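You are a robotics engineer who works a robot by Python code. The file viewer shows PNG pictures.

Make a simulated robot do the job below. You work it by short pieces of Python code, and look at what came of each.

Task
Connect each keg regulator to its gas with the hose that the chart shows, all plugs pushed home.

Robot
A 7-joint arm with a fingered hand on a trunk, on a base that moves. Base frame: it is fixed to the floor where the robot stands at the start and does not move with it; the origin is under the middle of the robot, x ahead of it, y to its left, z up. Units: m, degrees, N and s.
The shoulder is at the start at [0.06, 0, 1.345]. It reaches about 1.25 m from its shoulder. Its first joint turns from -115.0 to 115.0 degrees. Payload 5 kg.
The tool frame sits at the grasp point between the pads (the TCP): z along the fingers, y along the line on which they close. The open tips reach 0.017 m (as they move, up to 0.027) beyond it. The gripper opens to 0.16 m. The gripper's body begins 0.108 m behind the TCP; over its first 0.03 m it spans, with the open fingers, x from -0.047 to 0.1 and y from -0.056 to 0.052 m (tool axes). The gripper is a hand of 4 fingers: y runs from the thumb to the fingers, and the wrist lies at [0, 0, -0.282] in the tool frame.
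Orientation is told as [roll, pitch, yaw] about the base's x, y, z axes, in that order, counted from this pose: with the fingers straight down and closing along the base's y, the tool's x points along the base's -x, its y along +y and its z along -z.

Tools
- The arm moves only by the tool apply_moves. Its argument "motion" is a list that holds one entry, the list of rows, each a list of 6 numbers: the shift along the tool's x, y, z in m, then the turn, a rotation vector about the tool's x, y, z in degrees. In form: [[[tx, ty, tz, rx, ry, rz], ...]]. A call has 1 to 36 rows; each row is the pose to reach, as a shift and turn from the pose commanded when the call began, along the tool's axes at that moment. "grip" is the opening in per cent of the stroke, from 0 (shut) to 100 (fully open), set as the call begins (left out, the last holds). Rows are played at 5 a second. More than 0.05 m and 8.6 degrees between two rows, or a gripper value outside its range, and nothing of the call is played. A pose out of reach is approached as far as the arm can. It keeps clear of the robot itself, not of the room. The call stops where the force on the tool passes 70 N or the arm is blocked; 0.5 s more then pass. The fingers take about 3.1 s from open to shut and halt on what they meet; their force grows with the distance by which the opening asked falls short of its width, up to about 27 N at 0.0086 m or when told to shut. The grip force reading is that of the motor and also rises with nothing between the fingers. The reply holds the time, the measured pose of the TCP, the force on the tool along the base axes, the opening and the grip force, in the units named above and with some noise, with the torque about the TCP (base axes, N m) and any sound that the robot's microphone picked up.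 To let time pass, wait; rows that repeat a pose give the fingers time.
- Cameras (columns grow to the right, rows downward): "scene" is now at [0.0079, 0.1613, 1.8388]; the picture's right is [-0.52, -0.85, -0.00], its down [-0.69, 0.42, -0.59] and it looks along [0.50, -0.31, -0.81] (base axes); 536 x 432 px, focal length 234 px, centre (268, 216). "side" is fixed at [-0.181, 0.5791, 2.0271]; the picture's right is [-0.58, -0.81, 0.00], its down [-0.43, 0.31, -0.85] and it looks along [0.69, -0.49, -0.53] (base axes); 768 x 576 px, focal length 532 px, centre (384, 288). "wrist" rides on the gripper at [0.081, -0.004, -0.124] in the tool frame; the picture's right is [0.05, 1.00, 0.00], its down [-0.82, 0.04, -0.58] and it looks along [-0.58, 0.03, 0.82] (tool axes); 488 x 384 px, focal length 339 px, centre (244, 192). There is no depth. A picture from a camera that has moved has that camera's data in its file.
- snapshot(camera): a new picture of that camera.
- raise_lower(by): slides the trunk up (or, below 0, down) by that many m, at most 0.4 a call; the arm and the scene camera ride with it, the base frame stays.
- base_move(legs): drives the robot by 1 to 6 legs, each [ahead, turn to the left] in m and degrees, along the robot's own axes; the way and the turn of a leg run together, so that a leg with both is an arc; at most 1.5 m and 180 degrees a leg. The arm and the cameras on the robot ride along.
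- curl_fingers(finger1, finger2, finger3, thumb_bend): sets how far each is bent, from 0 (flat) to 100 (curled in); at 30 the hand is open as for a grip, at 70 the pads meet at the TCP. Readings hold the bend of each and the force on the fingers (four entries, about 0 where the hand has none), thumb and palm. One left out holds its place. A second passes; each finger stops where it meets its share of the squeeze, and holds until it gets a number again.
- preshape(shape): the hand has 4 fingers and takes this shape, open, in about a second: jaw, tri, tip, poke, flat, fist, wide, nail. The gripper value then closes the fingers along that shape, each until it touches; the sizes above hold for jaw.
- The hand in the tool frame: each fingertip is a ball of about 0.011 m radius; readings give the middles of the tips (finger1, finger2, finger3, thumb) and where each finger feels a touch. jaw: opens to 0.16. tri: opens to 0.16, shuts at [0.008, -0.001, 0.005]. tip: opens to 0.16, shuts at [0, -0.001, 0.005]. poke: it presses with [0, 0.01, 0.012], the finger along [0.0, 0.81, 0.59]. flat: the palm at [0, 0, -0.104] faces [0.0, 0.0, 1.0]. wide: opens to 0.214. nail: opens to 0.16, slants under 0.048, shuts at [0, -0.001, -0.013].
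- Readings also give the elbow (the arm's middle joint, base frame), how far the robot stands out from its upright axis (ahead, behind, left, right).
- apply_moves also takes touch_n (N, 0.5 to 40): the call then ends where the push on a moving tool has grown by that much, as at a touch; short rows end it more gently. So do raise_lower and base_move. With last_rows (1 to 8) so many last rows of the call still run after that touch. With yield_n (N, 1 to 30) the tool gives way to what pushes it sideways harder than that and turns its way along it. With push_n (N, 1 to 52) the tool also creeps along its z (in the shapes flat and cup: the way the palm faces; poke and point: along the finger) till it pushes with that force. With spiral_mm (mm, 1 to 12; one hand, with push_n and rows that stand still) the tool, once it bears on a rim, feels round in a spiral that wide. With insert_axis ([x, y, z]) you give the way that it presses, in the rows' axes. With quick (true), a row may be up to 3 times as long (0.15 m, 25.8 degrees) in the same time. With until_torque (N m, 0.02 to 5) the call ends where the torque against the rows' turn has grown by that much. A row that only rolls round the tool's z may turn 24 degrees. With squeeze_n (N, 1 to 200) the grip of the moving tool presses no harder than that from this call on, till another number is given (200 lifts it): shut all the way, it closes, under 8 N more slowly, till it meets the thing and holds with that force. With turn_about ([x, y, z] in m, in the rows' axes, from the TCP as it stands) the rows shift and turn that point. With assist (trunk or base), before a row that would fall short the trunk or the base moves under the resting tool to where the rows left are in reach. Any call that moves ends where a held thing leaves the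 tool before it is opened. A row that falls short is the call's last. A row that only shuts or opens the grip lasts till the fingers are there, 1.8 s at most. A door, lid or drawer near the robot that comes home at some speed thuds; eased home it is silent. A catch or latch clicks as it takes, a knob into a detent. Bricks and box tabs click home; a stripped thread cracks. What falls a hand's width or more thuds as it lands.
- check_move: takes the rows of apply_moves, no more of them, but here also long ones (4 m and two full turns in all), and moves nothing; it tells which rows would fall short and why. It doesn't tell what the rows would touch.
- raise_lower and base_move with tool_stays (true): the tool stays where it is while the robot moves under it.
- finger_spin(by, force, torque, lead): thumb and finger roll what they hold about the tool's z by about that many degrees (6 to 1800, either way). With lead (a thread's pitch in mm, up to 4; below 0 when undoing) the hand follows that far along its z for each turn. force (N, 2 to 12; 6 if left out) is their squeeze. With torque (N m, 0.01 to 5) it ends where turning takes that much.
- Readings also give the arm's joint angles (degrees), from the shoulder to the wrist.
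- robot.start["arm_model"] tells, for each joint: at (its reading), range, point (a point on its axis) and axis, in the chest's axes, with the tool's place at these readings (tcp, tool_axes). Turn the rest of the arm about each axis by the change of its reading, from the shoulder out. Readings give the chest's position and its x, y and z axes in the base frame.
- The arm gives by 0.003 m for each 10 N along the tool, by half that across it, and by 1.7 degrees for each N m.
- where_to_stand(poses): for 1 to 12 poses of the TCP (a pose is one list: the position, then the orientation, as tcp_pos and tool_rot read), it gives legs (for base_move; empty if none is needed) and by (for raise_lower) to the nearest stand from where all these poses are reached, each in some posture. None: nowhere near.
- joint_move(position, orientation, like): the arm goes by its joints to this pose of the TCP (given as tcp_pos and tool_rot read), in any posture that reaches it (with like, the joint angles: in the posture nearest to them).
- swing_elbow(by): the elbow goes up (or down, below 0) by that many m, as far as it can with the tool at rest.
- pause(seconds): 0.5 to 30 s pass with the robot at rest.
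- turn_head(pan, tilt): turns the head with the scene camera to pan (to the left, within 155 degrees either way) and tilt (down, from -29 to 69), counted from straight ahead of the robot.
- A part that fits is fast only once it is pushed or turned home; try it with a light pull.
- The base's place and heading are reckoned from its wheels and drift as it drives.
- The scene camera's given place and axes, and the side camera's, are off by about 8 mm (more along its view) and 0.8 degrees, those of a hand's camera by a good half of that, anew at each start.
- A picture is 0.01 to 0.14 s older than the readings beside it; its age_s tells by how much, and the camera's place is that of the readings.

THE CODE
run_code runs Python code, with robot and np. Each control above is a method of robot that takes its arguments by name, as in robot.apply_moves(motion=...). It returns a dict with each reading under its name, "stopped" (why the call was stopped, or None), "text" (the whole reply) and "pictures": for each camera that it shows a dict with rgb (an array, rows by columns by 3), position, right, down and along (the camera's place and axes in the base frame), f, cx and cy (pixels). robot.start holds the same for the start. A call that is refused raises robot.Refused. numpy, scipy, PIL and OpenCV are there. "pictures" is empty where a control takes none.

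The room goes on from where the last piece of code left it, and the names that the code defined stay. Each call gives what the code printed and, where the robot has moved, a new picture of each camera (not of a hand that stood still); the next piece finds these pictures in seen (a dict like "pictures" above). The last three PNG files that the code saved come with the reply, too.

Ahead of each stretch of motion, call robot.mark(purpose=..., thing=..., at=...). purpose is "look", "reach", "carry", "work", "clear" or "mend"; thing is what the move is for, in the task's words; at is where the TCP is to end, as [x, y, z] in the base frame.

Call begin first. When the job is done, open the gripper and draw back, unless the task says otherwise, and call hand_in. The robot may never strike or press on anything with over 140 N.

Request:
begin()

```text
The code runs in /workdir/runs/start0.
time: 0.0
tcp_pos: [0.3316, -0.4263, 1.2342]
tool_rot: [0.0, 0.0, 0.0]
wrist_force: [0.1, 0.9, -0.2]
wrist_torque: [0.01, -0.01, -0.02]
gripper_width: 0.1599
finger_force: 0.1
shape: jaw
bend: [30.0, 30.0, 30.0, 30.0]
finger forces: [0.0, 0.1, 0.0, 0.1, 0.0, 0.1]
fingertips: [[0.0299, 0.0901, 0.0064], [-0.0001, 0.0899, 0.0071], [-0.0303, 0.0894, 0.0072], [0.0002, -0.0913, 0.004]]
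joint angles: [88.1, 15.7, 34.6, 123.1, -12.7, 44.5, -135.4]
elbow: [0.0878, -0.1689, 1.8144]
trunk travel left (down, up): [-0.7, 0.29]
robot x, y, heading: [0.0039, 0.0009, -0.2]
stands out: [0.4, 0.31, 0.35, 0.535]
chest position: [0.0, -0.0005, 1.3448]
chest axes: [[1.0, 0.0, 0.0], [0.0, 1.0, 0.0001], [0.0, -0.0001, 1.0]]
head pan, tilt: [-31.6, 53.7]
at 0 s; pictures: scene, wrist, side
```

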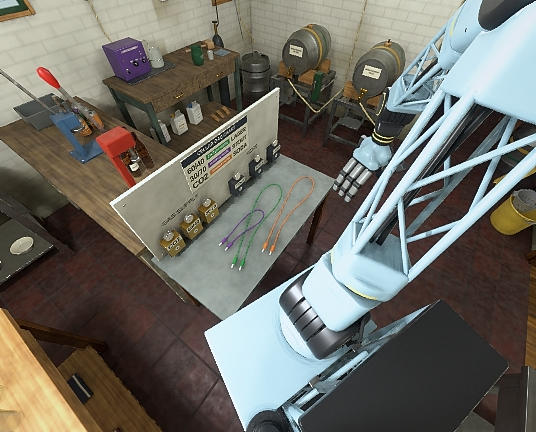

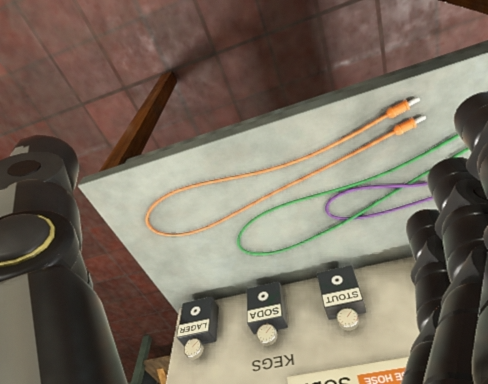

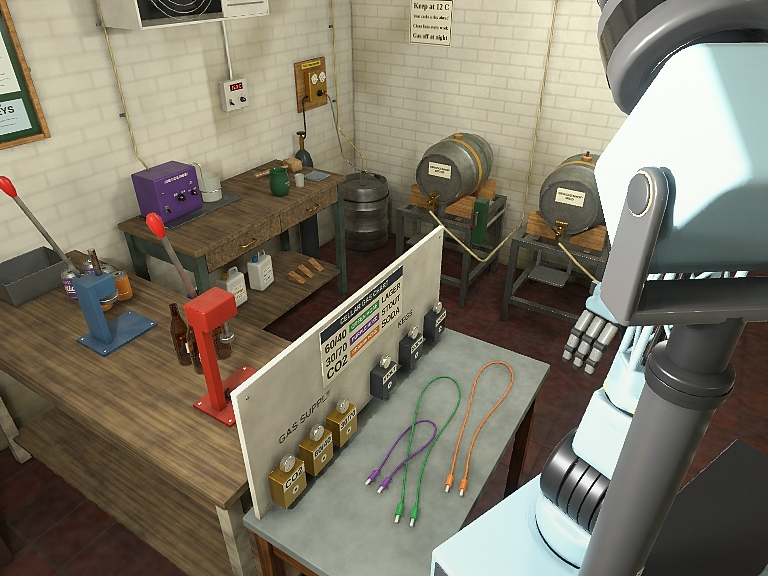

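```python
from PIL import Image
import cv2, os
print(robot.start.keys())
print(robot.start['arm_model'])
P=robot.start['pictures']
for k,v in P.items():
    print(k,{a:b for a,b in v.items() if a!='rgb'}, v['rgb'].shape)
def crop(p,box,s,name):
    im=Image.fromarray(np.asarray(p['rgb']).astype(np.uint8)).crop(box)
    im=im.resize((int(im.width*s),int(im.height*s)),Image.BICUBIC)
    im.save(name)
crop(P['side'],(230,220,560,560),4,'a.png')
crop(P['scene'],(100,80,350,330),5,'b.png')
crop(P['wrist'],(0,0,488,384),2.5,'c.png')
```

```text
dict_keys(['stopped', 'text', 'time', 'tcp_pos', 'tool_rot', 'wrist_force', 'wrist_torque', 'gripper_width', 'finger_force', 'shape', 'bend', 'finger forces', 'fingertips', 'joint angles', 'elbow', 'trunk travel left (down, up)', 'robot x, y, heading', 'stands out', 'chest position', 'chest axes', 'head pan, tilt', 'pictures', 'arm_model'])
{'at': [88.06, 15.72, 34.57, 123.15, -12.72, 44.51, -135.38], 'range': [[-112.0, 112.0], [-18.0, 155.0], [-147.0, 147.0], [2.0, 147.0], [-164.0, 164.0], [-115.0, 115.0], [-172.0, 172.0]], 'point': [[0.06, 0.0001, -0.0999], [0.06, 0.0001, 0.0001], [0.0613, -0.0404, 0.1442], [0.0902, -0.1684, 0.471], [0.1771, -0.27, 0.3954], [0.3314, -0.4265, 0.172], [0.3313, -0.4265, 0.102]], 'axis': [[0.0, -0.0001, -1.0], [0.9994, 0.0338, 0.0], [0.0091, -0.2706, 0.9626], [0.8045, 0.5737, 0.1537], [0.4922, -0.4993, -0.7131], [0.7116, 0.7026, -0.0007], [-0.0004, -0.0006, -1.0]], 'slides': [False, False, False, False, False, False, False], 'tcp': [0.3312, -0.4266, -0.1098], 'tool_axes': [[-1.0, -0.0002, 0.0004], [-0.0002, 1.0, -0.0006], [-0.0004, -0.0006, -1.0]]}
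scene {'position': array([0.0079, 0.1613, 1.8388]), 'right': array([-5.237e-01, -8.519e-01, -1.000e-04]), 'down': array([-0.6864,  0.4219, -0.5923]), 'along': array([ 0.5047, -0.3101, -0.8057]), 'f': 233.9, 'cx': 268.0, 'cy': 216.0, 'age_s': 0.031} (432, 536, 3)
wrist {'position': array([ 0.2507, -0.4325,  1.359 ]), 'right': array([-0.0528,  0.9987,  0.0011]), 'down': array([0.8157, 0.0425, 0.5769]), 'along': array([ 0.576 ,  0.0313, -0.8168]), 'f': 339.0, 'cx': 244.0, 'cy': 192.0, 'age_s': 0.039} (384, 488, 3)
side {'position': array([-0.181 ,  0.5791,  2.0271]), 'right': array([-0.5834, -0.8122,  0.    ]), 'down': array([-0.4323,  0.3105, -0.8466]), 'along': array([ 0.6876, -0.4939, -0.5322]), 'f': 531.7, 'cx': 384.0, 'cy': 288.0, 'age_s': 0.053} (576, 768, 3)
at 0 s; pictures: a.png, b.png, c.png
```

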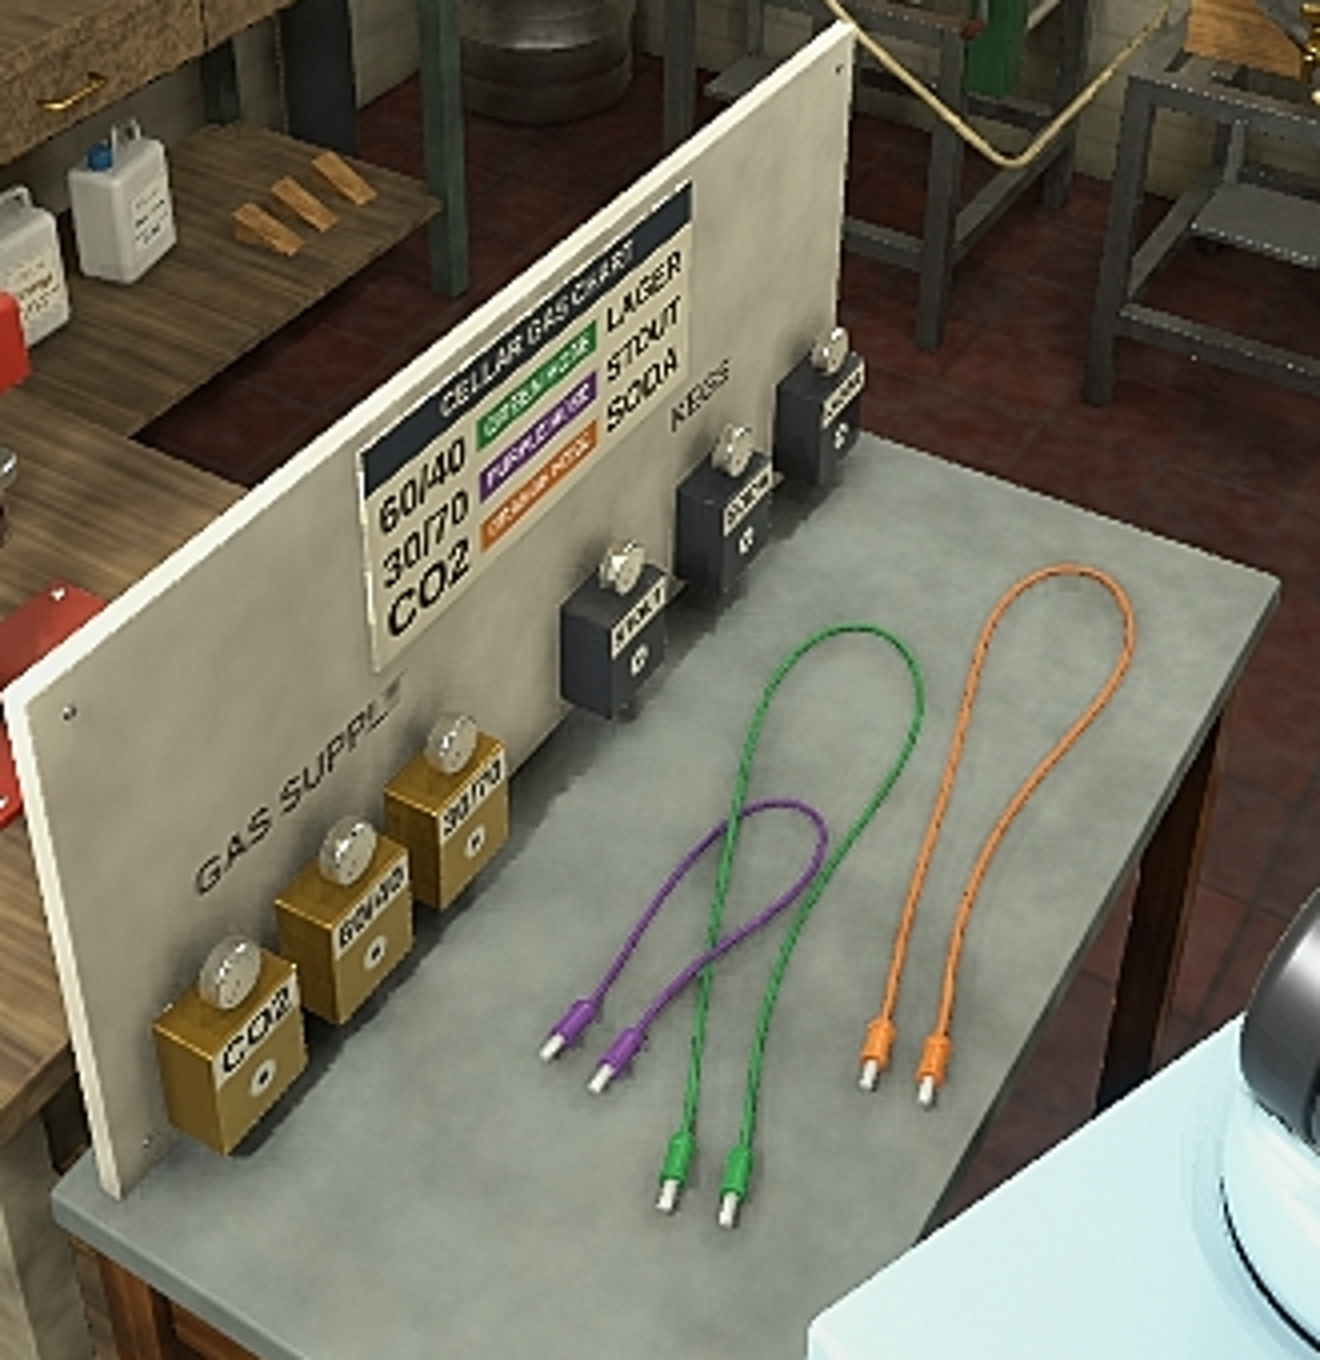

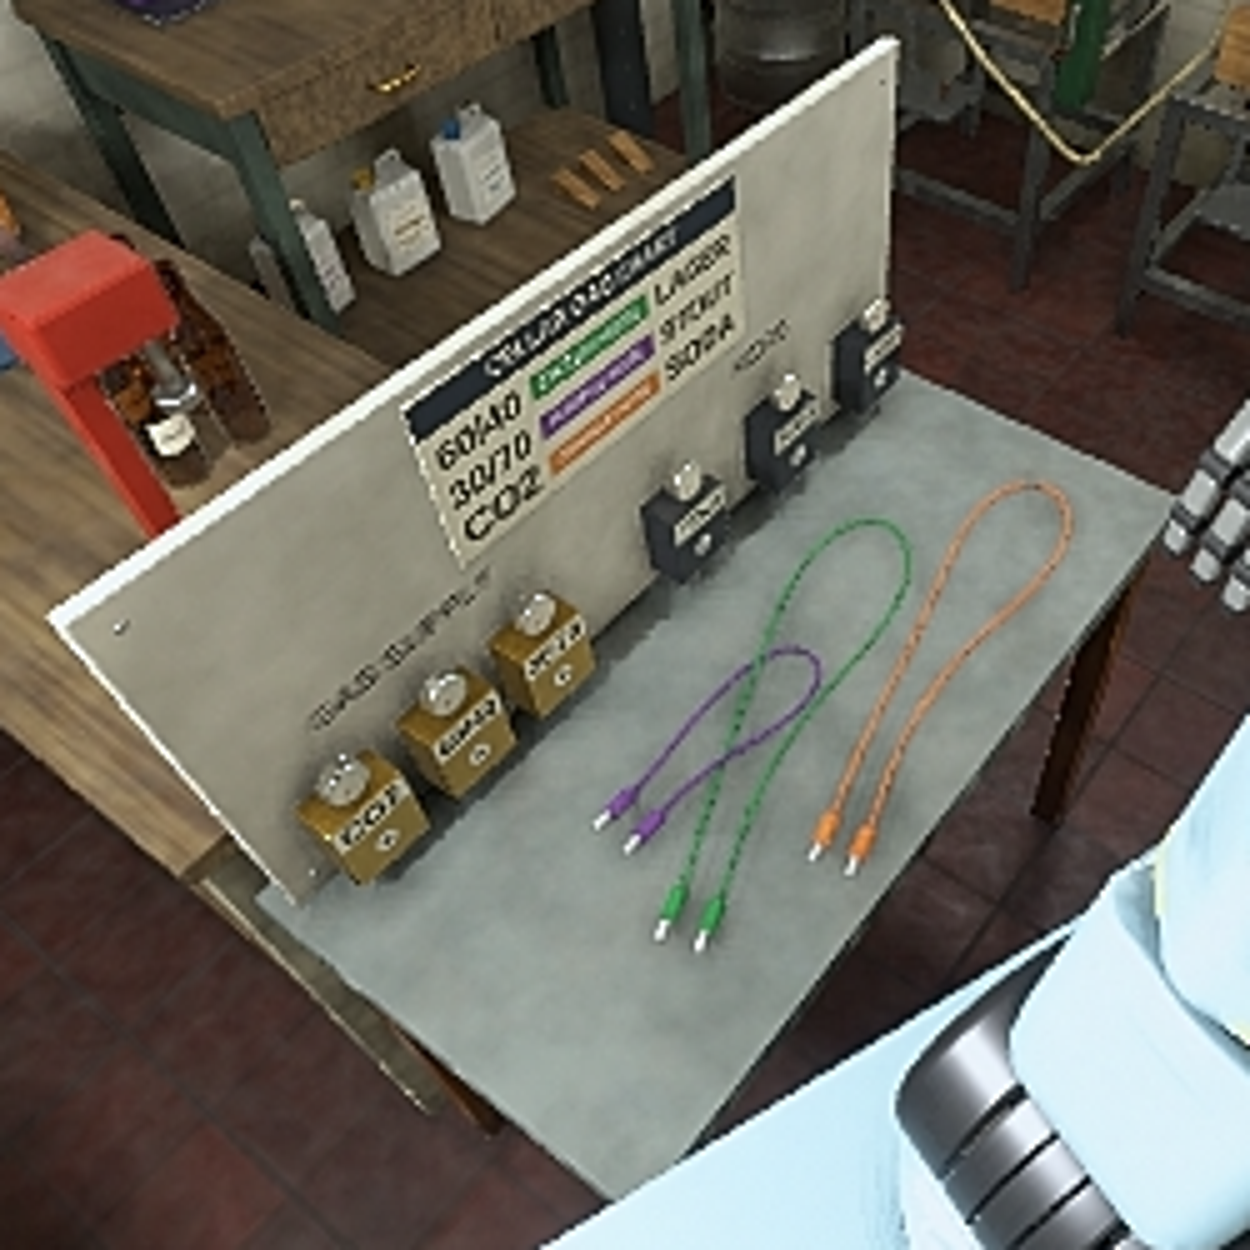

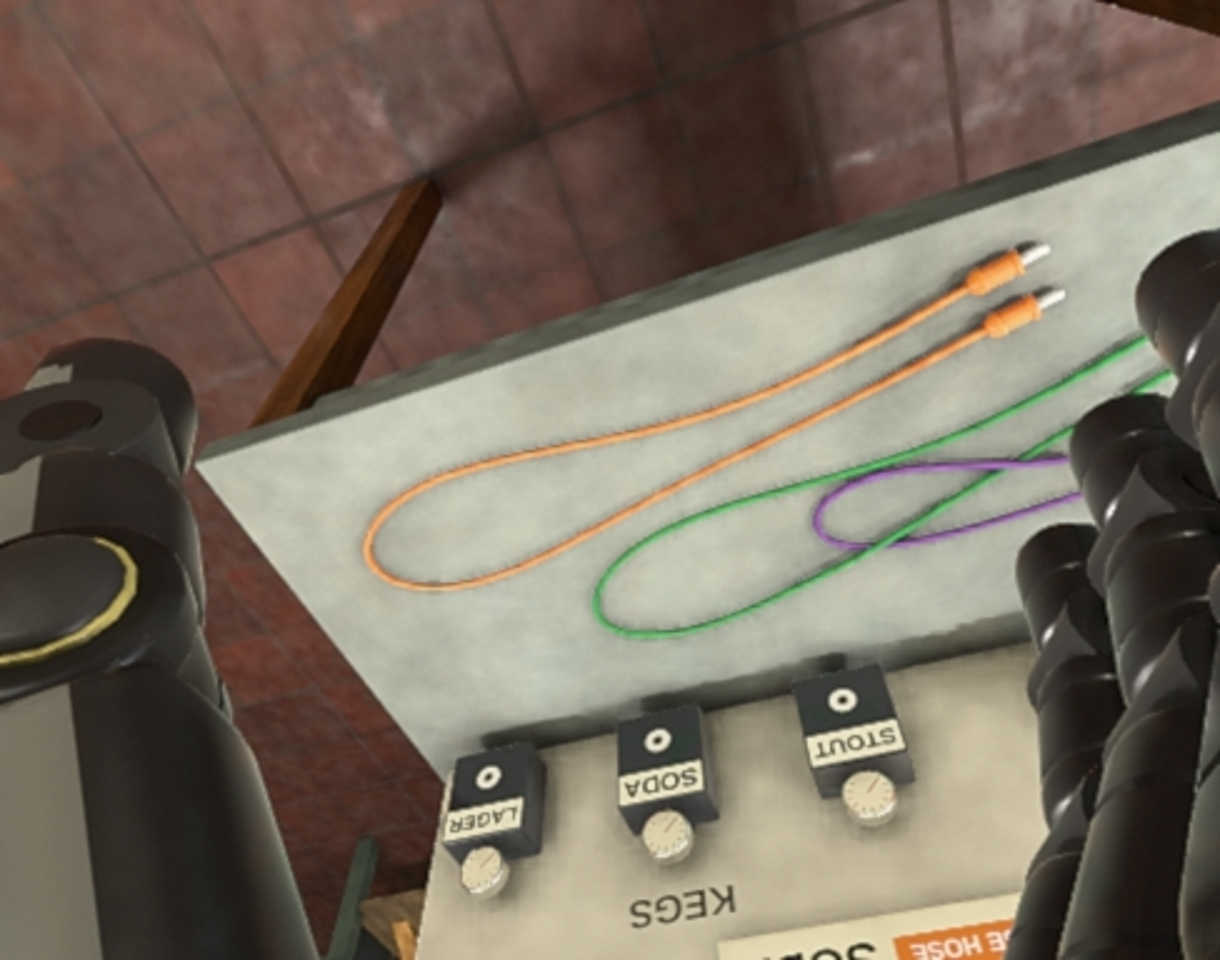

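```python
from scipy.spatial.transform import Rotation as Rot
from scipy.optimize import least_squares
np.set_printoptions(precision=4,suppress=True,linewidth=150)
def ray(p,u,v):
    d=np.array(p['along'])+np.array(p['right'])*(u-p['cx'])/p['f']+np.array(p['down'])*(v-p['cy'])/p['f']
    return np.array(p['position']),d/np.linalg.norm(d)
def proj(p,X):
    d=np.array(X)-p['position']; z=d@p['along']
    return np.stack([p['cx']+p['f']*(d@p['right'])/z,p['cy']+p['f']*(d@p['down'])/z],-1)
def tri(obs):
    A=np.zeros((3,3));b=np.zeros(3)
    for p,(u,v) in obs:
        o,d=ray(p,u,v);M=np.eye(3)-np.outer(d,d);A+=M;b+=M@o
    X=np.linalg.solve(A,b)
    return X,[np.round(proj(p,X)-np.array(uv),1) for p,uv in obs]
def onz(p,uv,z):
    o,d=ray(p,*uv);return o+d*(z-o[2])/d[2]
sd=lambda u,v:(P['side'],(230+u/4,220+v/4))
sc=lambda u,v:(P['scene'],(100+u/5,80+v/5))
wr=lambda u,v:(P['wrist'],(u/2.5,v/2.5))
F0={'STOUT':[sd(640,660),sc(703,545),wr(842,700)],
'SODA':[sd(746,541),sc(798,455),wr(657,740)],
'LAGER':[sd(841,436),sc(881,378),wr(488,777)],
'CO2':[sd(264,1077),sc(387,840)],
'6040':[sd(376,952),sc(479,755)],
'3070':[sd(475,842),sc(563,677)],
'oAtip':[sd(868,1087),sc(815,858),wr(1064,294)],
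'oBtip':[sd(927,1105),sc(851,873),wr(1048,249)],
'oAback':[sd(884,1020),sc(833,813),wr(985,328)],
'oBback':[sd(940,1034),sc(870,824),wr(968,286)],
'corner':[sd(1279,580),sc(1178,497),wr(196,463)],
'gAtip':[sd(665,1210),sc(660,938)],
'gBtip':[sd(728,1224),sc(700,949)],
'pAtip':[sd(545,1057),sc(597,827)],
'pBtip':[sd(594,1090),sc(628,851)],
'panelTL':[sd(12,700),sc(55,617)],
'panelTR':[sd(851,28),sc(893,40)],
'panelBL':[sd(120,1198),sc(300,905)],
}
for k,o in F0.items(): print(k,*tri(o))
```

```text
STOUT [ 0.8605 -0.187   0.8452] [array([-1.5, -0.6]), array([1.3, 1.9]), array([-0.3,  4.1])]
SODA [ 0.9306 -0.353   0.8438] [array([-1.4, -0.8]), array([1. , 2.2]), array([-0.9,  4.5])]
LAGER [ 0.9981 -0.5181  0.8439] [array([-1.7, -0.4]), array([1.1, 2.1]), array([-1.3,  4.6])]
CO2 [0.6793 0.2464 0.8566] [array([-1.3, -2.4]), array([0.8, 1.2])]
6040 [0.7216 0.1377 0.8601] [array([-1.2, -2.2]), array([0.7, 1.2])]
3070 [0.7674 0.0282 0.8588] [array([-1.2, -2.2]), array([0.6, 1.2])]
oAtip [ 0.4752 -0.1004  0.7973] [array([-0.6, -2.2]), array([0.6, 2. ]), array([-0.8,  2.6])]
oBtip [ 0.4429 -0.1229  0.7968] [array([-1.1, -2.4]), array([0.7, 1.9]), array([-0.7,  2.1])]
oAback [ 0.5089 -0.1449  0.7948] [array([-0.7, -1.1]), array([1.1, 2. ]), array([-0.4,  4.6])]
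oBback [ 0.4767 -0.1683  0.7974] [array([-0.5, -1.5]), array([1. , 2.2]), array([-0.6,  4.7])]
corner [ 0.6689 -0.7537  0.7842] [array([-1.9, -1.3]), array([1.5, 2.3]), array([-0.7,  4.8])]
gAtip [0.4899 0.0635 0.7837] [array([-1.7, -2. ]), array([0.8, 1. ])]
gBtip [0.4606 0.0353 0.7805] [array([-1.9, -2.1]), array([0.9, 1.1])]
pAtip [0.6237 0.0661 0.7979] [array([-1.5, -2.1]), array([0.7, 1.1])]
pBtip [0.5884 0.05   0.788 ] [array([-1.5, -2. ]), array([0.8, 1.1])]
panelTL [0.7014 0.3487 1.2282] [array([-1.1, -3.3]), array([1. , 2.1])]
panelTR [ 1.0027 -0.5109  1.2706] [array([ 0.2, -2.5]), array([-0.2,  1.9])]
panelBL [0.6982 0.347  0.7929] [array([-1.4, -2.5]), array([0.8, 1.2])]
at 0 s; pictures: none, as the robot has not moved
```

```python
def snap(cam,n=1):
    ps=[robot.snapshot(camera=cam)['pictures'][cam] for i in range(n)]
    p=dict(ps[-1]); p['rgb']=np.mean([q['rgb'].astype(float) for q in ps],0)
    return p
W0=snap('wrist',6); S0=snap('side',6); C0=snap('scene',6)
def zoom(p,box,s,name,grid=0,pts=None):
    a=np.clip(np.asarray(p['rgb'],float),0,255).astype(np.uint8)
    im=Image.fromarray(a).crop(box)
    im=im.resize((int(im.width*s),int(im.height*s)),Image.LANCZOS)
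    from PIL import ImageDraw
    d=ImageDraw.Draw(im)
    if grid:
        for u in range(-(-box[0]//grid)*grid,box[2],grid):
            d.line([((u-box[0])*s,0),((u-box[0])*s,8)],fill=(255,255,0)); d.text(((u-box[0])*s+2,8),str(u),fill=(255,255,0))
        for v in range(-(-box[1]//grid)*grid,box[3],grid):
            d.line([(0,(v-box[1])*s),(8,(v-box[1])*s)],fill=(255,255,0)); d.text((10,(v-box[1])*s-4),str(v),fill=(255,255,0))
    if pts is not None:
        for X in pts:
            u,v=(proj(p,X) if len(X)==3 else X); x=(u-box[0])*s;y=(v-box[1])*s
            d.line([(x-5,y),(x+5,y)],fill=(255,0,255));d.line([(x,y-5),(x,y+5)],fill=(255,0,255))
    if name: im.save(name)
    return im
zoom(W0,(310,80,470,240),7,'a.png',20)
zoom(S0,(350,400,490,540),8,'b.png',20)
zoom(S0,(520,250,680,410),6,'c.png',20)
print('plate corner',tri([(P['side'],(432,550)),(P['scene'],(205,332))]))
print('table BL',tri([sd(52,1200),sc(258,893)]))
print('leg foot R',tri([sc(1048,815),wr(428,185)]))
for uv in [(222,320),(235,305),(300,240)]: print(onz(P['scene'],uv,0.785))
```

```text
plate corner (array([0.1749, 0.2319, 1.2306]), [array([-0.9, -0.9]), array([0.5, 0.6])])
table BL (array([0.7375, 0.3806, 0.7788]), [array([-1.9, -3.9]), array([1.1, 1.9])])
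leg foot R (array([ 0.6573, -0.6779,  0.0704]), [array([2. , 1.8]), array([1.8, 6.1])])
[0.3061 0.2057 0.785 ]
[0.3323 0.1313 0.785 ]
[ 0.4489 -0.3049  0.785 ]
at 0 s; pictures: a.png, b.png, c.png
```

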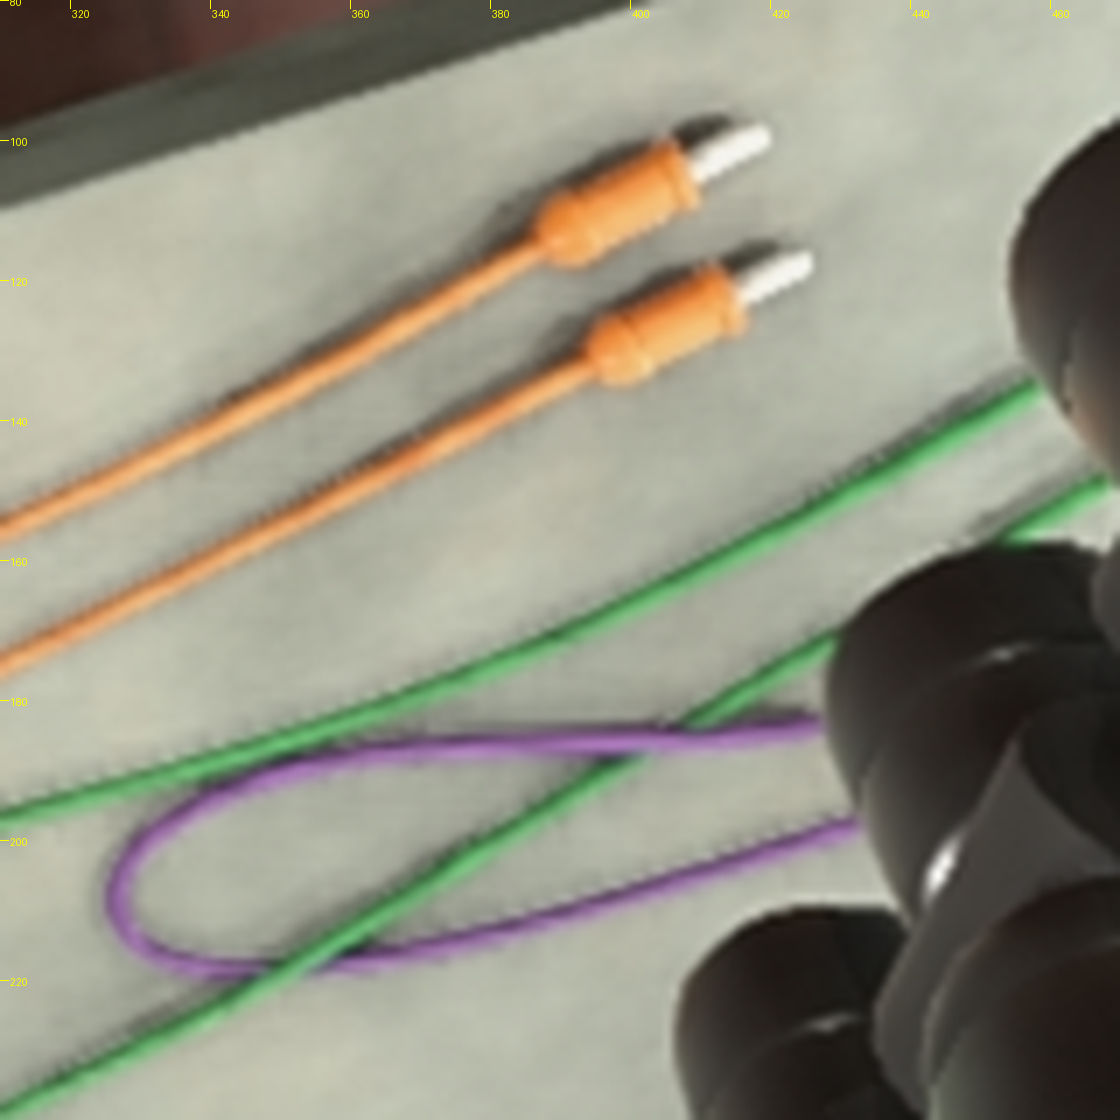

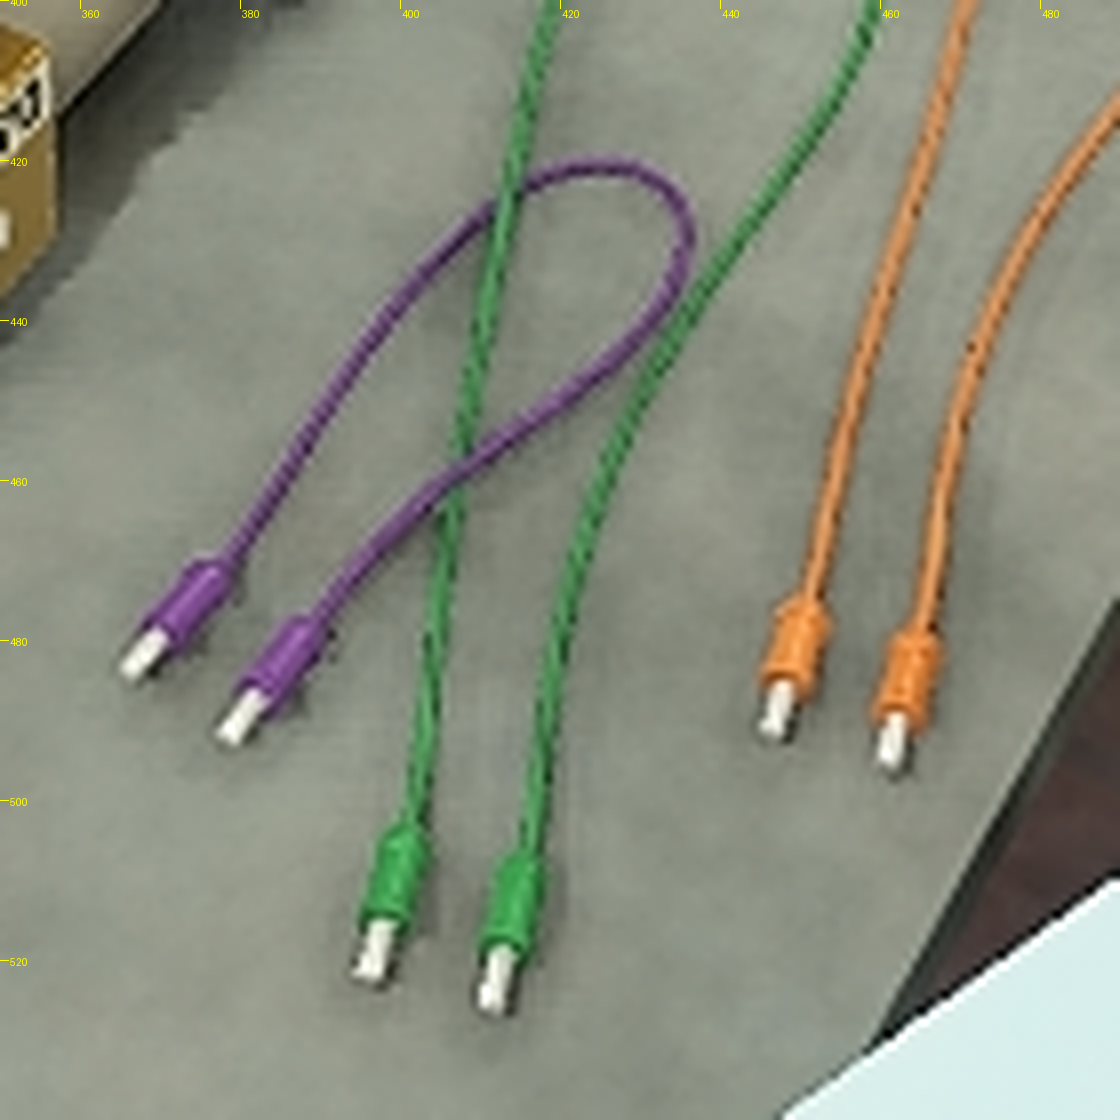

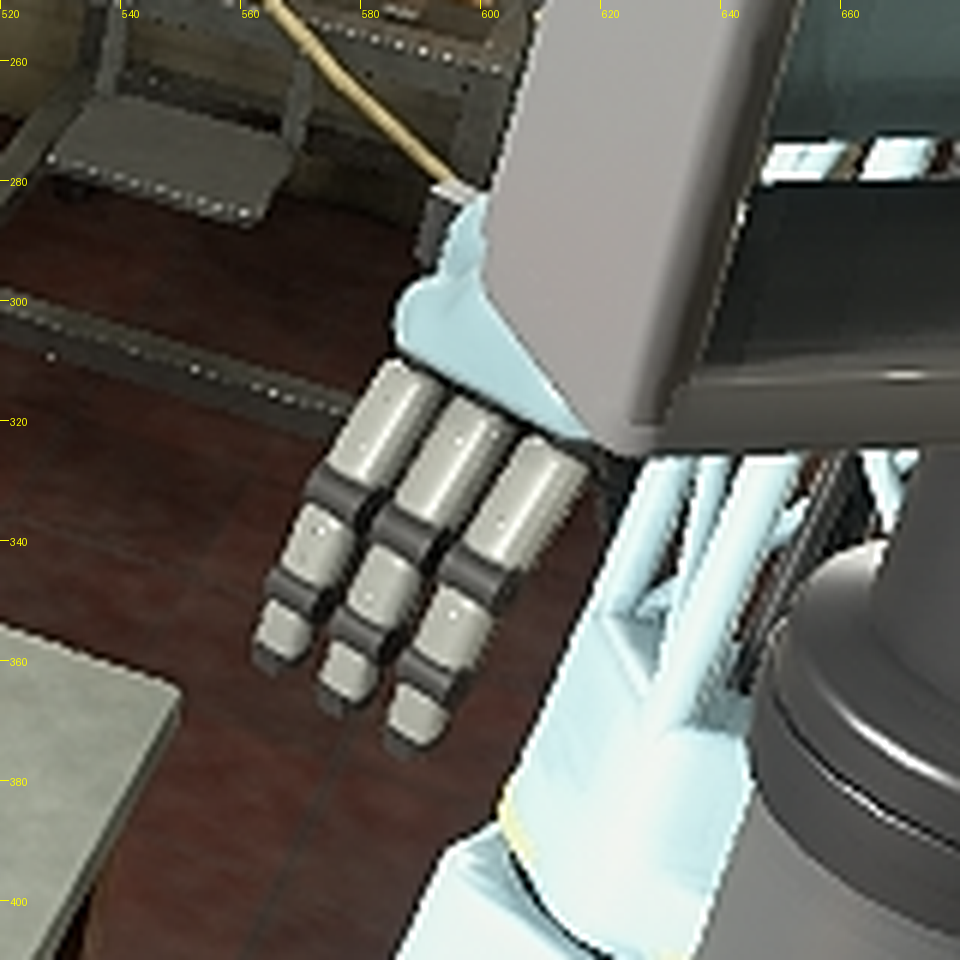

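```python
AM=robot.start['arm_model']
q_at=np.array(AM['at']); QR=np.array(AM['range']); PT=np.array(AM['point']); AX=np.array(AM['axis']); AX/=np.linalg.norm(AX,axis=1)[:,None]
def fk(q,chest=np.array([0,0,1.3448])):
    R=np.eye(3);t=np.zeros(3);pts=[]
    for i in range(7):
        pts.append(R@PT[i]+t+chest)
        Ri=Rot.from_rotvec(AX[i]*np.radians(q[i]-q_at[i])).as_matrix()
        t=t+R@(PT[i]-Ri@PT[i]); R=R@Ri
    return R@np.array(AM['tcp'])+t+chest, R@np.array(AM['tool_axes']).T, pts
R0=np.diag([-1.,1,-1])
def rpy2R(r): return Rot.from_euler('xyz',r,degrees=True).as_matrix()@R0
def R2rpy(R): return Rot.from_matrix(R@R0.T).as_euler('xyz',degrees=True)
def Rplug(yaw,tilt,roll=0):
    # tool -x toward plug tip (yaw), fingers lean forward by tilt, roll about plug axis
    return Rot.from_euler('z',yaw,degrees=True).as_matrix()@Rot.from_euler('x',roll,degrees=True).as_matrix()@Rot.from_euler('y',-tilt,degrees=True).as_matrix()@R0
def ik(p,R,q0,chest=np.array([0,0,1.3448])):
    def f(q):
        a,b,_=fk(q,chest)
        return np.r_[(a-p)*100,Rot.from_matrix(b@R.T).as_rotvec()*30,(q-q0)*0.001]
    s=least_squares(f,np.clip(q0,QR[:,0]+1,QR[:,1]-1),bounds=(QR[:,0],QR[:,1]))
    return s.x,np.linalg.norm(s.fun[:6])
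print(Rplug(22.6,30)[:,2],R2rpy(Rplug(22.6,30)))
nrm=np.array([np.cos(np.radians(22.6)),np.sin(np.radians(22.6)),0])
SK={k:tri(F0[k])[0] for k in ['STOUT','SODA','LAGER','CO2','6040','3070']}
poses=[]
for k,s in SK.items():
    poses.append(list(s-0.02*nrm)+list(R2rpy(Rplug(22.6,30))))
for p,y in [((0.6,0.02,0.8),108),((0.51,0.03,0.8),128),((0.465,-0.15,0.8),127)]:
    poses.append(list(p)+list(R2rpy(Rplug(y,30))))
poses=[[float(x) for x in p] for p in poses]
for p in poses:
    q,e=ik(np.array(p[:3]),rpy2R(p[3:]),np.array([20,50,0,80,0,40,-60.]))
    print(np.round(p,2),np.round(q),round(e,2))
print(robot.where_to_stand(poses=poses)['text'])
print(robot.where_to_stand(poses=poses[:2]+poses[3:])['text'])
```

```text
[ 0.4616  0.1921 -0.866 ] [  0.  -30.   22.6]
[  0.84  -0.19   0.85   0.   -30.    22.6 ] [  42.   73.   30.   89.  -41.    5. -109.] 0.0
[  0.91  -0.36   0.84   0.   -30.    22.6 ] [  48.   84.   37.   61.  -21.   26. -142.] 0.0
[  0.98  -0.53   0.84   0.   -30.    22.6 ] [  39.  101.   37.   10.   -9.   52. -159.] 3.82
[  0.66   0.24   0.86   0.   -30.    22.6 ] [-23.  60.  -2. 119.  -3. -29. -87.] 0.0
[  0.7    0.13   0.86   0.   -30.    22.6 ] [ -7.  59.   1. 118. -14. -27. -90.] 0.0
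[  0.75   0.02   0.86   0.   -30.    22.6 ] [  8.  61.   6. 112. -27. -21. -92.] 0.0
[  0.6    0.02   0.8    0.   -30.   108.  ] [  53.   89.   52.  103.  -60.   42. -172.] 0.0
[  0.51   0.03   0.8    0.   -30.   128.  ] [  67.  114.   71.  111.  -90.   77. -172.] 0.83
[  0.46  -0.15   0.8    0.   -30.   127.  ] [  79.  100.   62.  117.  -90.   71. -172.] 7.06
legs: [[0.0, -56.3], [0.2704, 0.0], [0.0, 56.3]]
by: 0.0
legs: [[0.0, -63.4], [0.1677, 0.0], [0.0, 63.4]]
by: 0.0
at 0 s; pictures: scene, wrist, side
```

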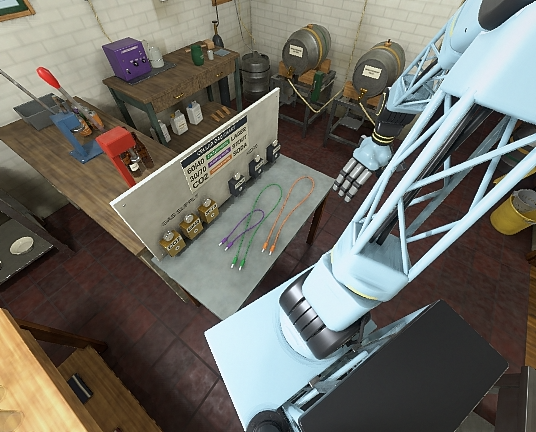

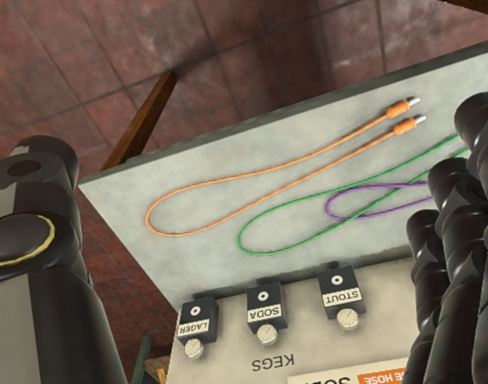

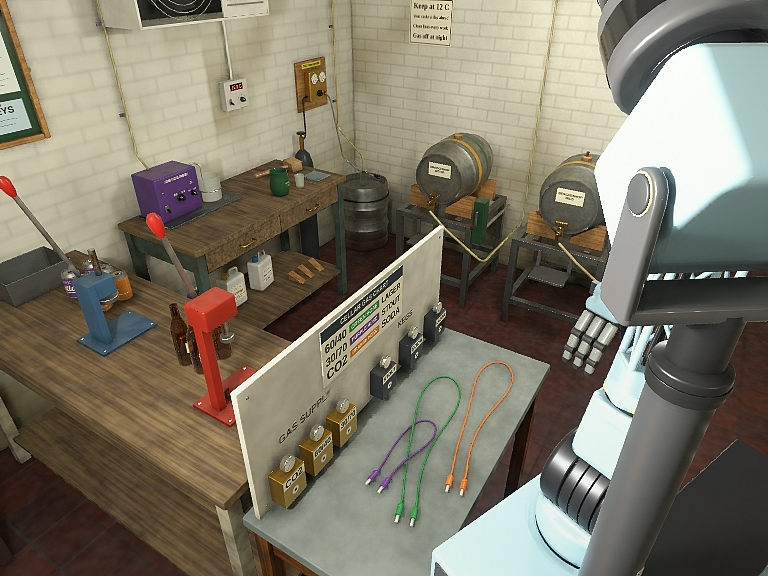

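```python
def Rp(yaw,tilt,roll=0):
    # tool +x toward the plug's tip
    return Rplug(yaw,tilt,roll)@np.diag([-1.,-1,1])
for k,s in SK.items():
    for roll in ([0] if k!='LAGER' else [0,-20,-30,-40]):
        q,e=ik(s-0.02*nrm,Rp(22.6,30,roll),np.array([20,50,10,80,0,40,60.]))
        print(k,roll,np.round(q),round(e,2))
for p,y in [((0.6,0.02,0.8),108),((0.51,0.03,0.8),128),((0.465,-0.15,0.8),127)]:
    q,e=ik(np.array(p),Rp(y,30),np.array([20,50,10,80,0,40,0.])); print(p,np.round(q),round(e,2))
robot.mark(purpose='reach',thing='purple hose plug',at=[0.60,0.02,0.80])
r=robot.preshape(shape='tip'); print(r['text'])
```

```text
STOUT 0 [ 40.  72.  27.  89. -12.   4.  44.] 0.0
SODA 0 [44. 82. 29. 61. -3. 25. 27.] 0.0
LAGER 0 [ 37. 100.  12.  10.  18.  52.  18.] 3.81
LAGER -20 [39. 93. 23. 30. -3. 27. 18.] 0.0
LAGER -30 [ 40.  89.  21.  43. -16.  10.  27.] 0.0
LAGER -40 [ 33.  86.   6.  50. -21.  -5.  42.] 0.0
CO2 0 [ -9.  61.  14. 119.  14. -30.  66.] 0.0
6040 0 [  6.  61.  15. 118.   4. -26.  62.] 0.0
3070 0 [ 19.  63.  18. 112.  -5. -18.  58.] 0.0
(0.6, 0.02, 0.8) [ 35.  74.  28. 103. -10.  26. -30.] 0.0
(0.51, 0.03, 0.8) [ 32.  72.  26. 110. -18.  27. -37.] 0.0
(0.465, -0.15, 0.8) [ 48.  71.  22. 108. -21.  34. -51.] 0.0
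time: 0.9
tcp_pos: [0.3316, -0.4263, 1.2342]
tool_rot: [0.0, 0.0, 0.0]
wrist_force: [0.1, 0.3, 1.0]
wrist_torque: [-0.04, -0.01, -0.01]
gripper_width: 0.1599
finger_force: 0.1
shape: tip
bend: [6.0, 30.0, 6.0, 25.0]
finger forces: [0.0, 0.0, 0.0, 0.0, 0.1, 0.0]
fingertips: [[0.0298, 0.1181, -0.0095], [-0.0001, 0.0899, 0.0071], [-0.0297, 0.1174, -0.0098], [0.0001, -0.0934, 0.0033]]
joint angles: [88.1, 15.7, 34.6, 123.1, -12.7, 44.5, -135.4]
elbow: [0.0878, -0.1689, 1.8144]
trunk travel left (down, up): [-0.7, 0.29]
robot x, y, heading: [0.0039, 0.0009, -0.2]
stands out: [0.4, 0.31, 0.35, 0.535]
chest position: [0.0, -0.0006, 1.3448]
chest axes: [[1.0, 0.0, 0.0], [0.0, 1.0, 0.0001], [0.0, -0.0001, 1.0]]
head pan, tilt: [-31.6, 53.7]
at 1 s; pictures: scene, wrist, side
```

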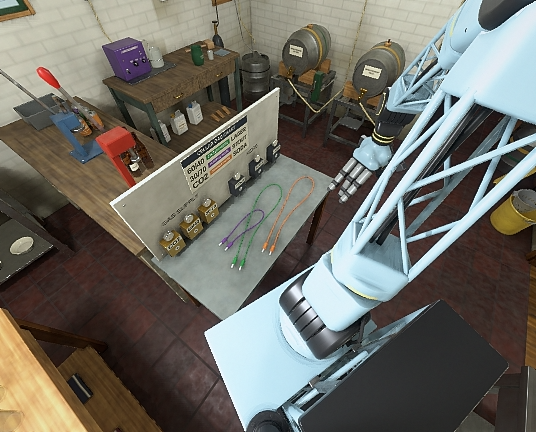

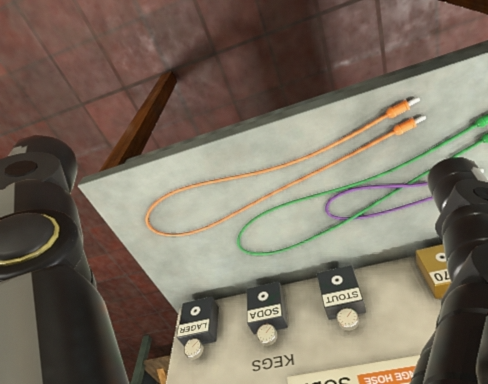

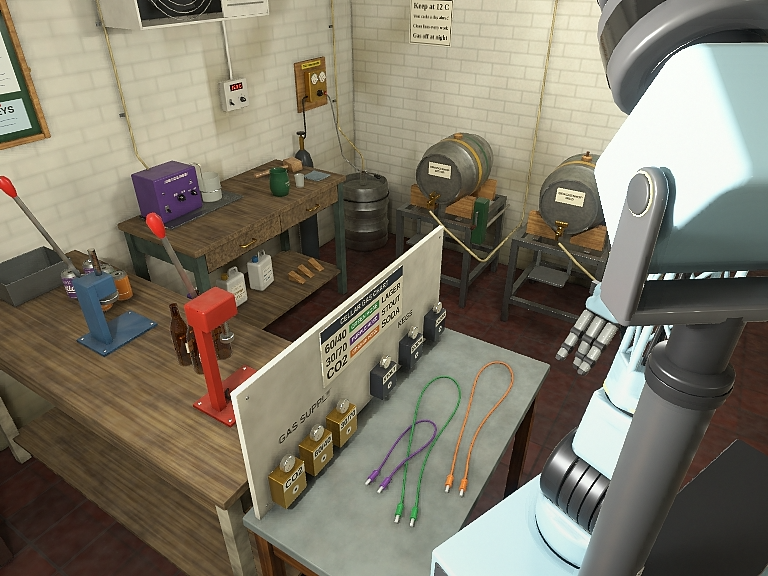

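```python
from scipy.spatial.transform import Slerp
from scipy.interpolate import PchipInterpolator
LAST=r
def pose(r=None):
    r=r or LAST
    return np.array(r['tcp_pos'],float),rpy2R(r['tool_rot'])
def plan(wps,v=0.04,w=7.0,minrows=2,ease=True):
    p0,Ra=pose()
    ps=[p0]+[np.array(a,float) for a,b in wps]; Rs=[Ra]
    for a,b in wps: Rs.append(Rs[-1] if b is None else b)
    c=[0]
    for i in range(1,len(ps)):
        c.append(c[-1]+max(np.linalg.norm(ps[i]-ps[i-1])/v,np.degrees(Rot.from_matrix(Rs[i]@Rs[i-1].T).magnitude())/w,1e-3))
    c=np.array(c); fp=PchipInterpolator(c,np.array(ps)) if len(ps)>2 else (lambda s:ps[0]+(ps[1]-ps[0])*s/c[-1])
    fr=Slerp(c,Rot.from_matrix(np.array(Rs)))
    n=max(minrows,int(np.ceil(c[-1]))+(2 if ease and c[-1]>2 else 0))
    while True:
        wt=np.ones(n)
        if ease and n>4: wt[0]=wt[-1]=0.35; wt[1]=wt[-2]=0.75
        ss=np.minimum(np.cumsum(wt)/wt.sum()*c[-1],c[-1])
        pp=[p0]+[fp(s) for s in ss]; RR=[Ra]+[fr(s).as_matrix() for s in ss]
        ok=all(np.linalg.norm(pp[i+1]-pp[i])<0.049 and np.degrees(Rot.from_matrix(RR[i+1]@RR[i].T).magnitude())<8.4 for i in range(n))
        if ok: break
        n+=1
    return [[float(x) for x in np.r_[Ra.T@(p-p0),Rot.from_matrix(Ra.T@R).as_rotvec(degrees=True)]] for p,R in zip(pp[1:],RR[1:])]
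def brief(r):
    for k in ['stopped','time','tcp_pos','tool_rot','wrist_force','wrist_torque','gripper_width','finger_force','bend','finger forces','fingertips','joint angles']: print(k,r.get(k),end=' | ')
    print()
    known=('time','tcp_pos','tool_rot','wrist_','gripper_w','finger_f','shape','bend','finger f','fingertips','joint','elbow','trunk tr','robot x','stands','chest','head')
    for l in r['text'].split('\n'):
        if not l.startswith(known): print('  >>',l)
def go(wps,v=0.04,w=7.0,minrows=2,ease=True,hold=0,**kw):
    global LAST
    rows=plan(wps,v,w,minrows,ease); rows+= [rows[-1]]*hold
    LAST=robot.apply_moves(motion=[rows],**kw); brief(LAST); return LAST
def chk(wps,**kw):
    print(robot.check_move(motion=[plan(wps,**kw)])['text'])
def curl(**kw):
    global LAST
    LAST=robot.curl_fingers(**kw); brief(LAST); return LAST
VIEWS={}
def view(name,n=5):
    global LAST
    rs=[robot.snapshot(camera='wrist') for i in range(n)]
    ps=[r['pictures']['wrist'] for r in rs]
    p=dict(ps[-1]); p['rgb']=np.mean([q['rgb'].astype(float) for q in ps],0)
    for k in ['position','right','down','along']: p[k]=np.mean([q[k] for q in ps],0)
    if 'tcp_pos' in rs[-1]:
        p['tcp']=np.mean([r['tcp_pos'] for r in rs],0); p['R']=Rot.from_matrix([rpy2R(r['tool_rot']) for r in rs]).mean().as_matrix()
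    else: p['tcp'],p['R']=pose()
    p['tips']=np.array(LAST['fingertips'])
    VIEWS[name]=p; return p
t=robot.snapshot(camera='wrist'); print(t.keys(), t['text'])
V0=view('v0')
wp=[([0.49,-0.05,1.03],rpy2R([0,0,-5]))]
chk(wp)
robot.mark(purpose='reach',thing='purple hose plug',at=[0.49,-0.05,1.03])
go(wp,grip=25)
V1=view('v1'); zoom(V1,(0,0,488,384),2.5,'a.png',20)
```

```text
dict_keys(['stopped', 'text', 'taken', 'pictures']) taken
every row is in reach
fingertips at the last pose, as now bent (base frame): [[0.47, 0.07, 1.04], [0.497, 0.039, 1.024], [0.53, 0.064, 1.04], [0.481, -0.143, 1.027]]
stopped None | time 4.2 | tcp_pos [0.4891, -0.0518, 1.0301] | tool_rot [-0.1, 0.0, -5.3] | wrist_force [-0.3, -0.3, 0.0] | wrist_torque [-0.02, 0.0, 0.01] | gripper_width 0.039 | finger_force 0.0 | bend [2.0, 61.0, 2.0, 60.0] | finger forces [0.0, 0.1, 0.0, 0.1, 0.0, 0.0] | fingertips [[0.031, 0.1242, -0.0143], [0.0, 0.0282, 0.0054], [-0.0293, 0.1241, -0.0133], [0.0002, -0.0322, 0.0039]] | joint angles [20.0, 31.5, 14.8, 137.0, -32.5, 14.6, -60.5] |
at 4 s; pictures: scene, wrist, side, a.png
```

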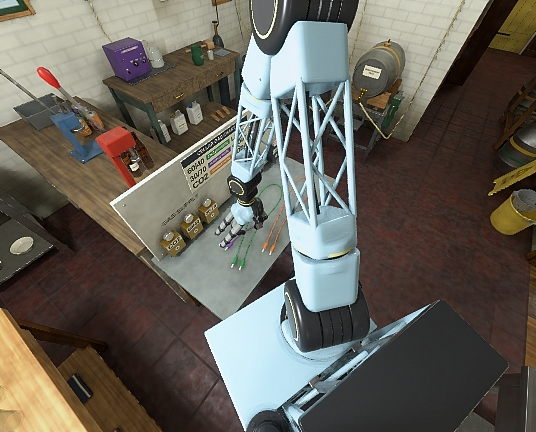

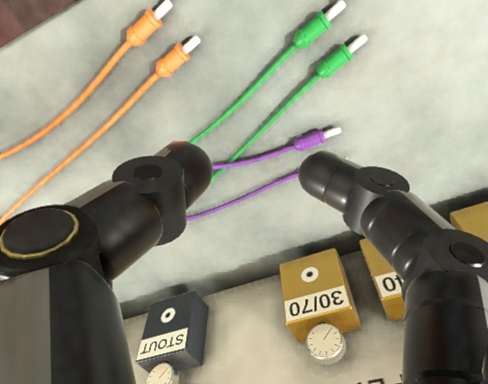

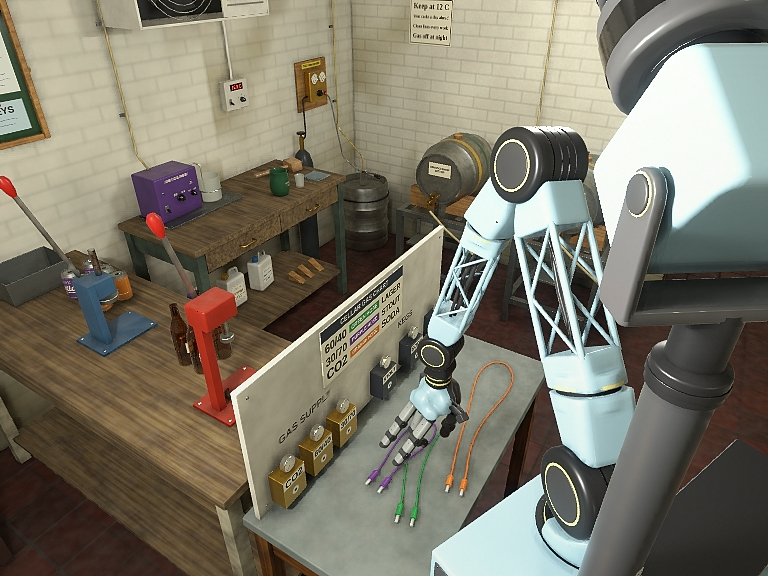

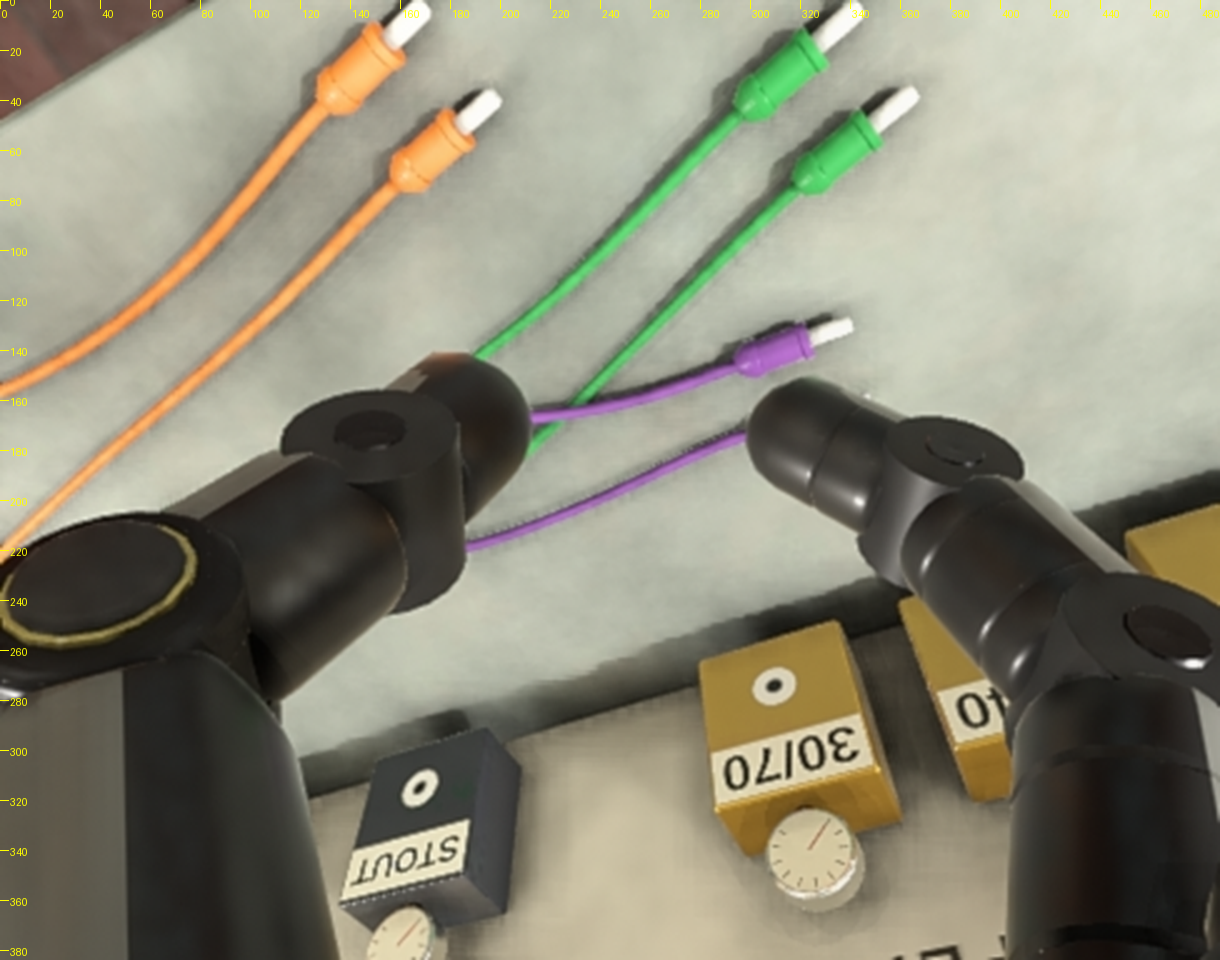

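```python
def camtool(p):
    R=p['R']; return R.T@(p['position']-p['tcp']), R.T@np.array([p['right'],p['down'],p['along']]).T
print(camtool(V0)); print(camtool(V1))
def sph_outline(p,C,rad,n=40):
    d=C-p['position'];D=np.linalg.norm(d);d/=D
    a=np.cross(d,[0,0,1.]);a/=np.linalg.norm(a);b=np.cross(d,a)
    al=np.arcsin(rad/D)
    return [p['position']+D*(d*np.cos(al)+np.sin(al)*(a*np.cos(t)+b*np.sin(t))) for t in np.linspace(0,2*np.pi,n,endpoint=False)]
pts=[]
for i in (1,3): pts+=sph_outline(V1,V1['tcp']+V1['R']@V1['tips'][i],0.011,24)
zoom(V1,(140,110,380,230),5.5,'a.png',10,pts)
zoom(V1,(130,230,380,384),5,'b.png',10)
zoom(V1,(110,0,380,100),5,'c.png',10)
```

```text
(array([ 0.0809, -0.0062, -0.1248]), array([[ 0.0528, -0.8157, -0.5761],
       [ 0.9987,  0.0424,  0.0314],
       [-0.0012, -0.5769,  0.8168]]))
(array([ 0.0812, -0.0049, -0.1248]), array([[ 0.0539, -0.815 , -0.5767],
       [ 0.9986,  0.045 ,  0.0298],
       [ 0.0017, -0.5776,  0.8163]]))
at 4 s; pictures: a.png, b.png, c.png
```

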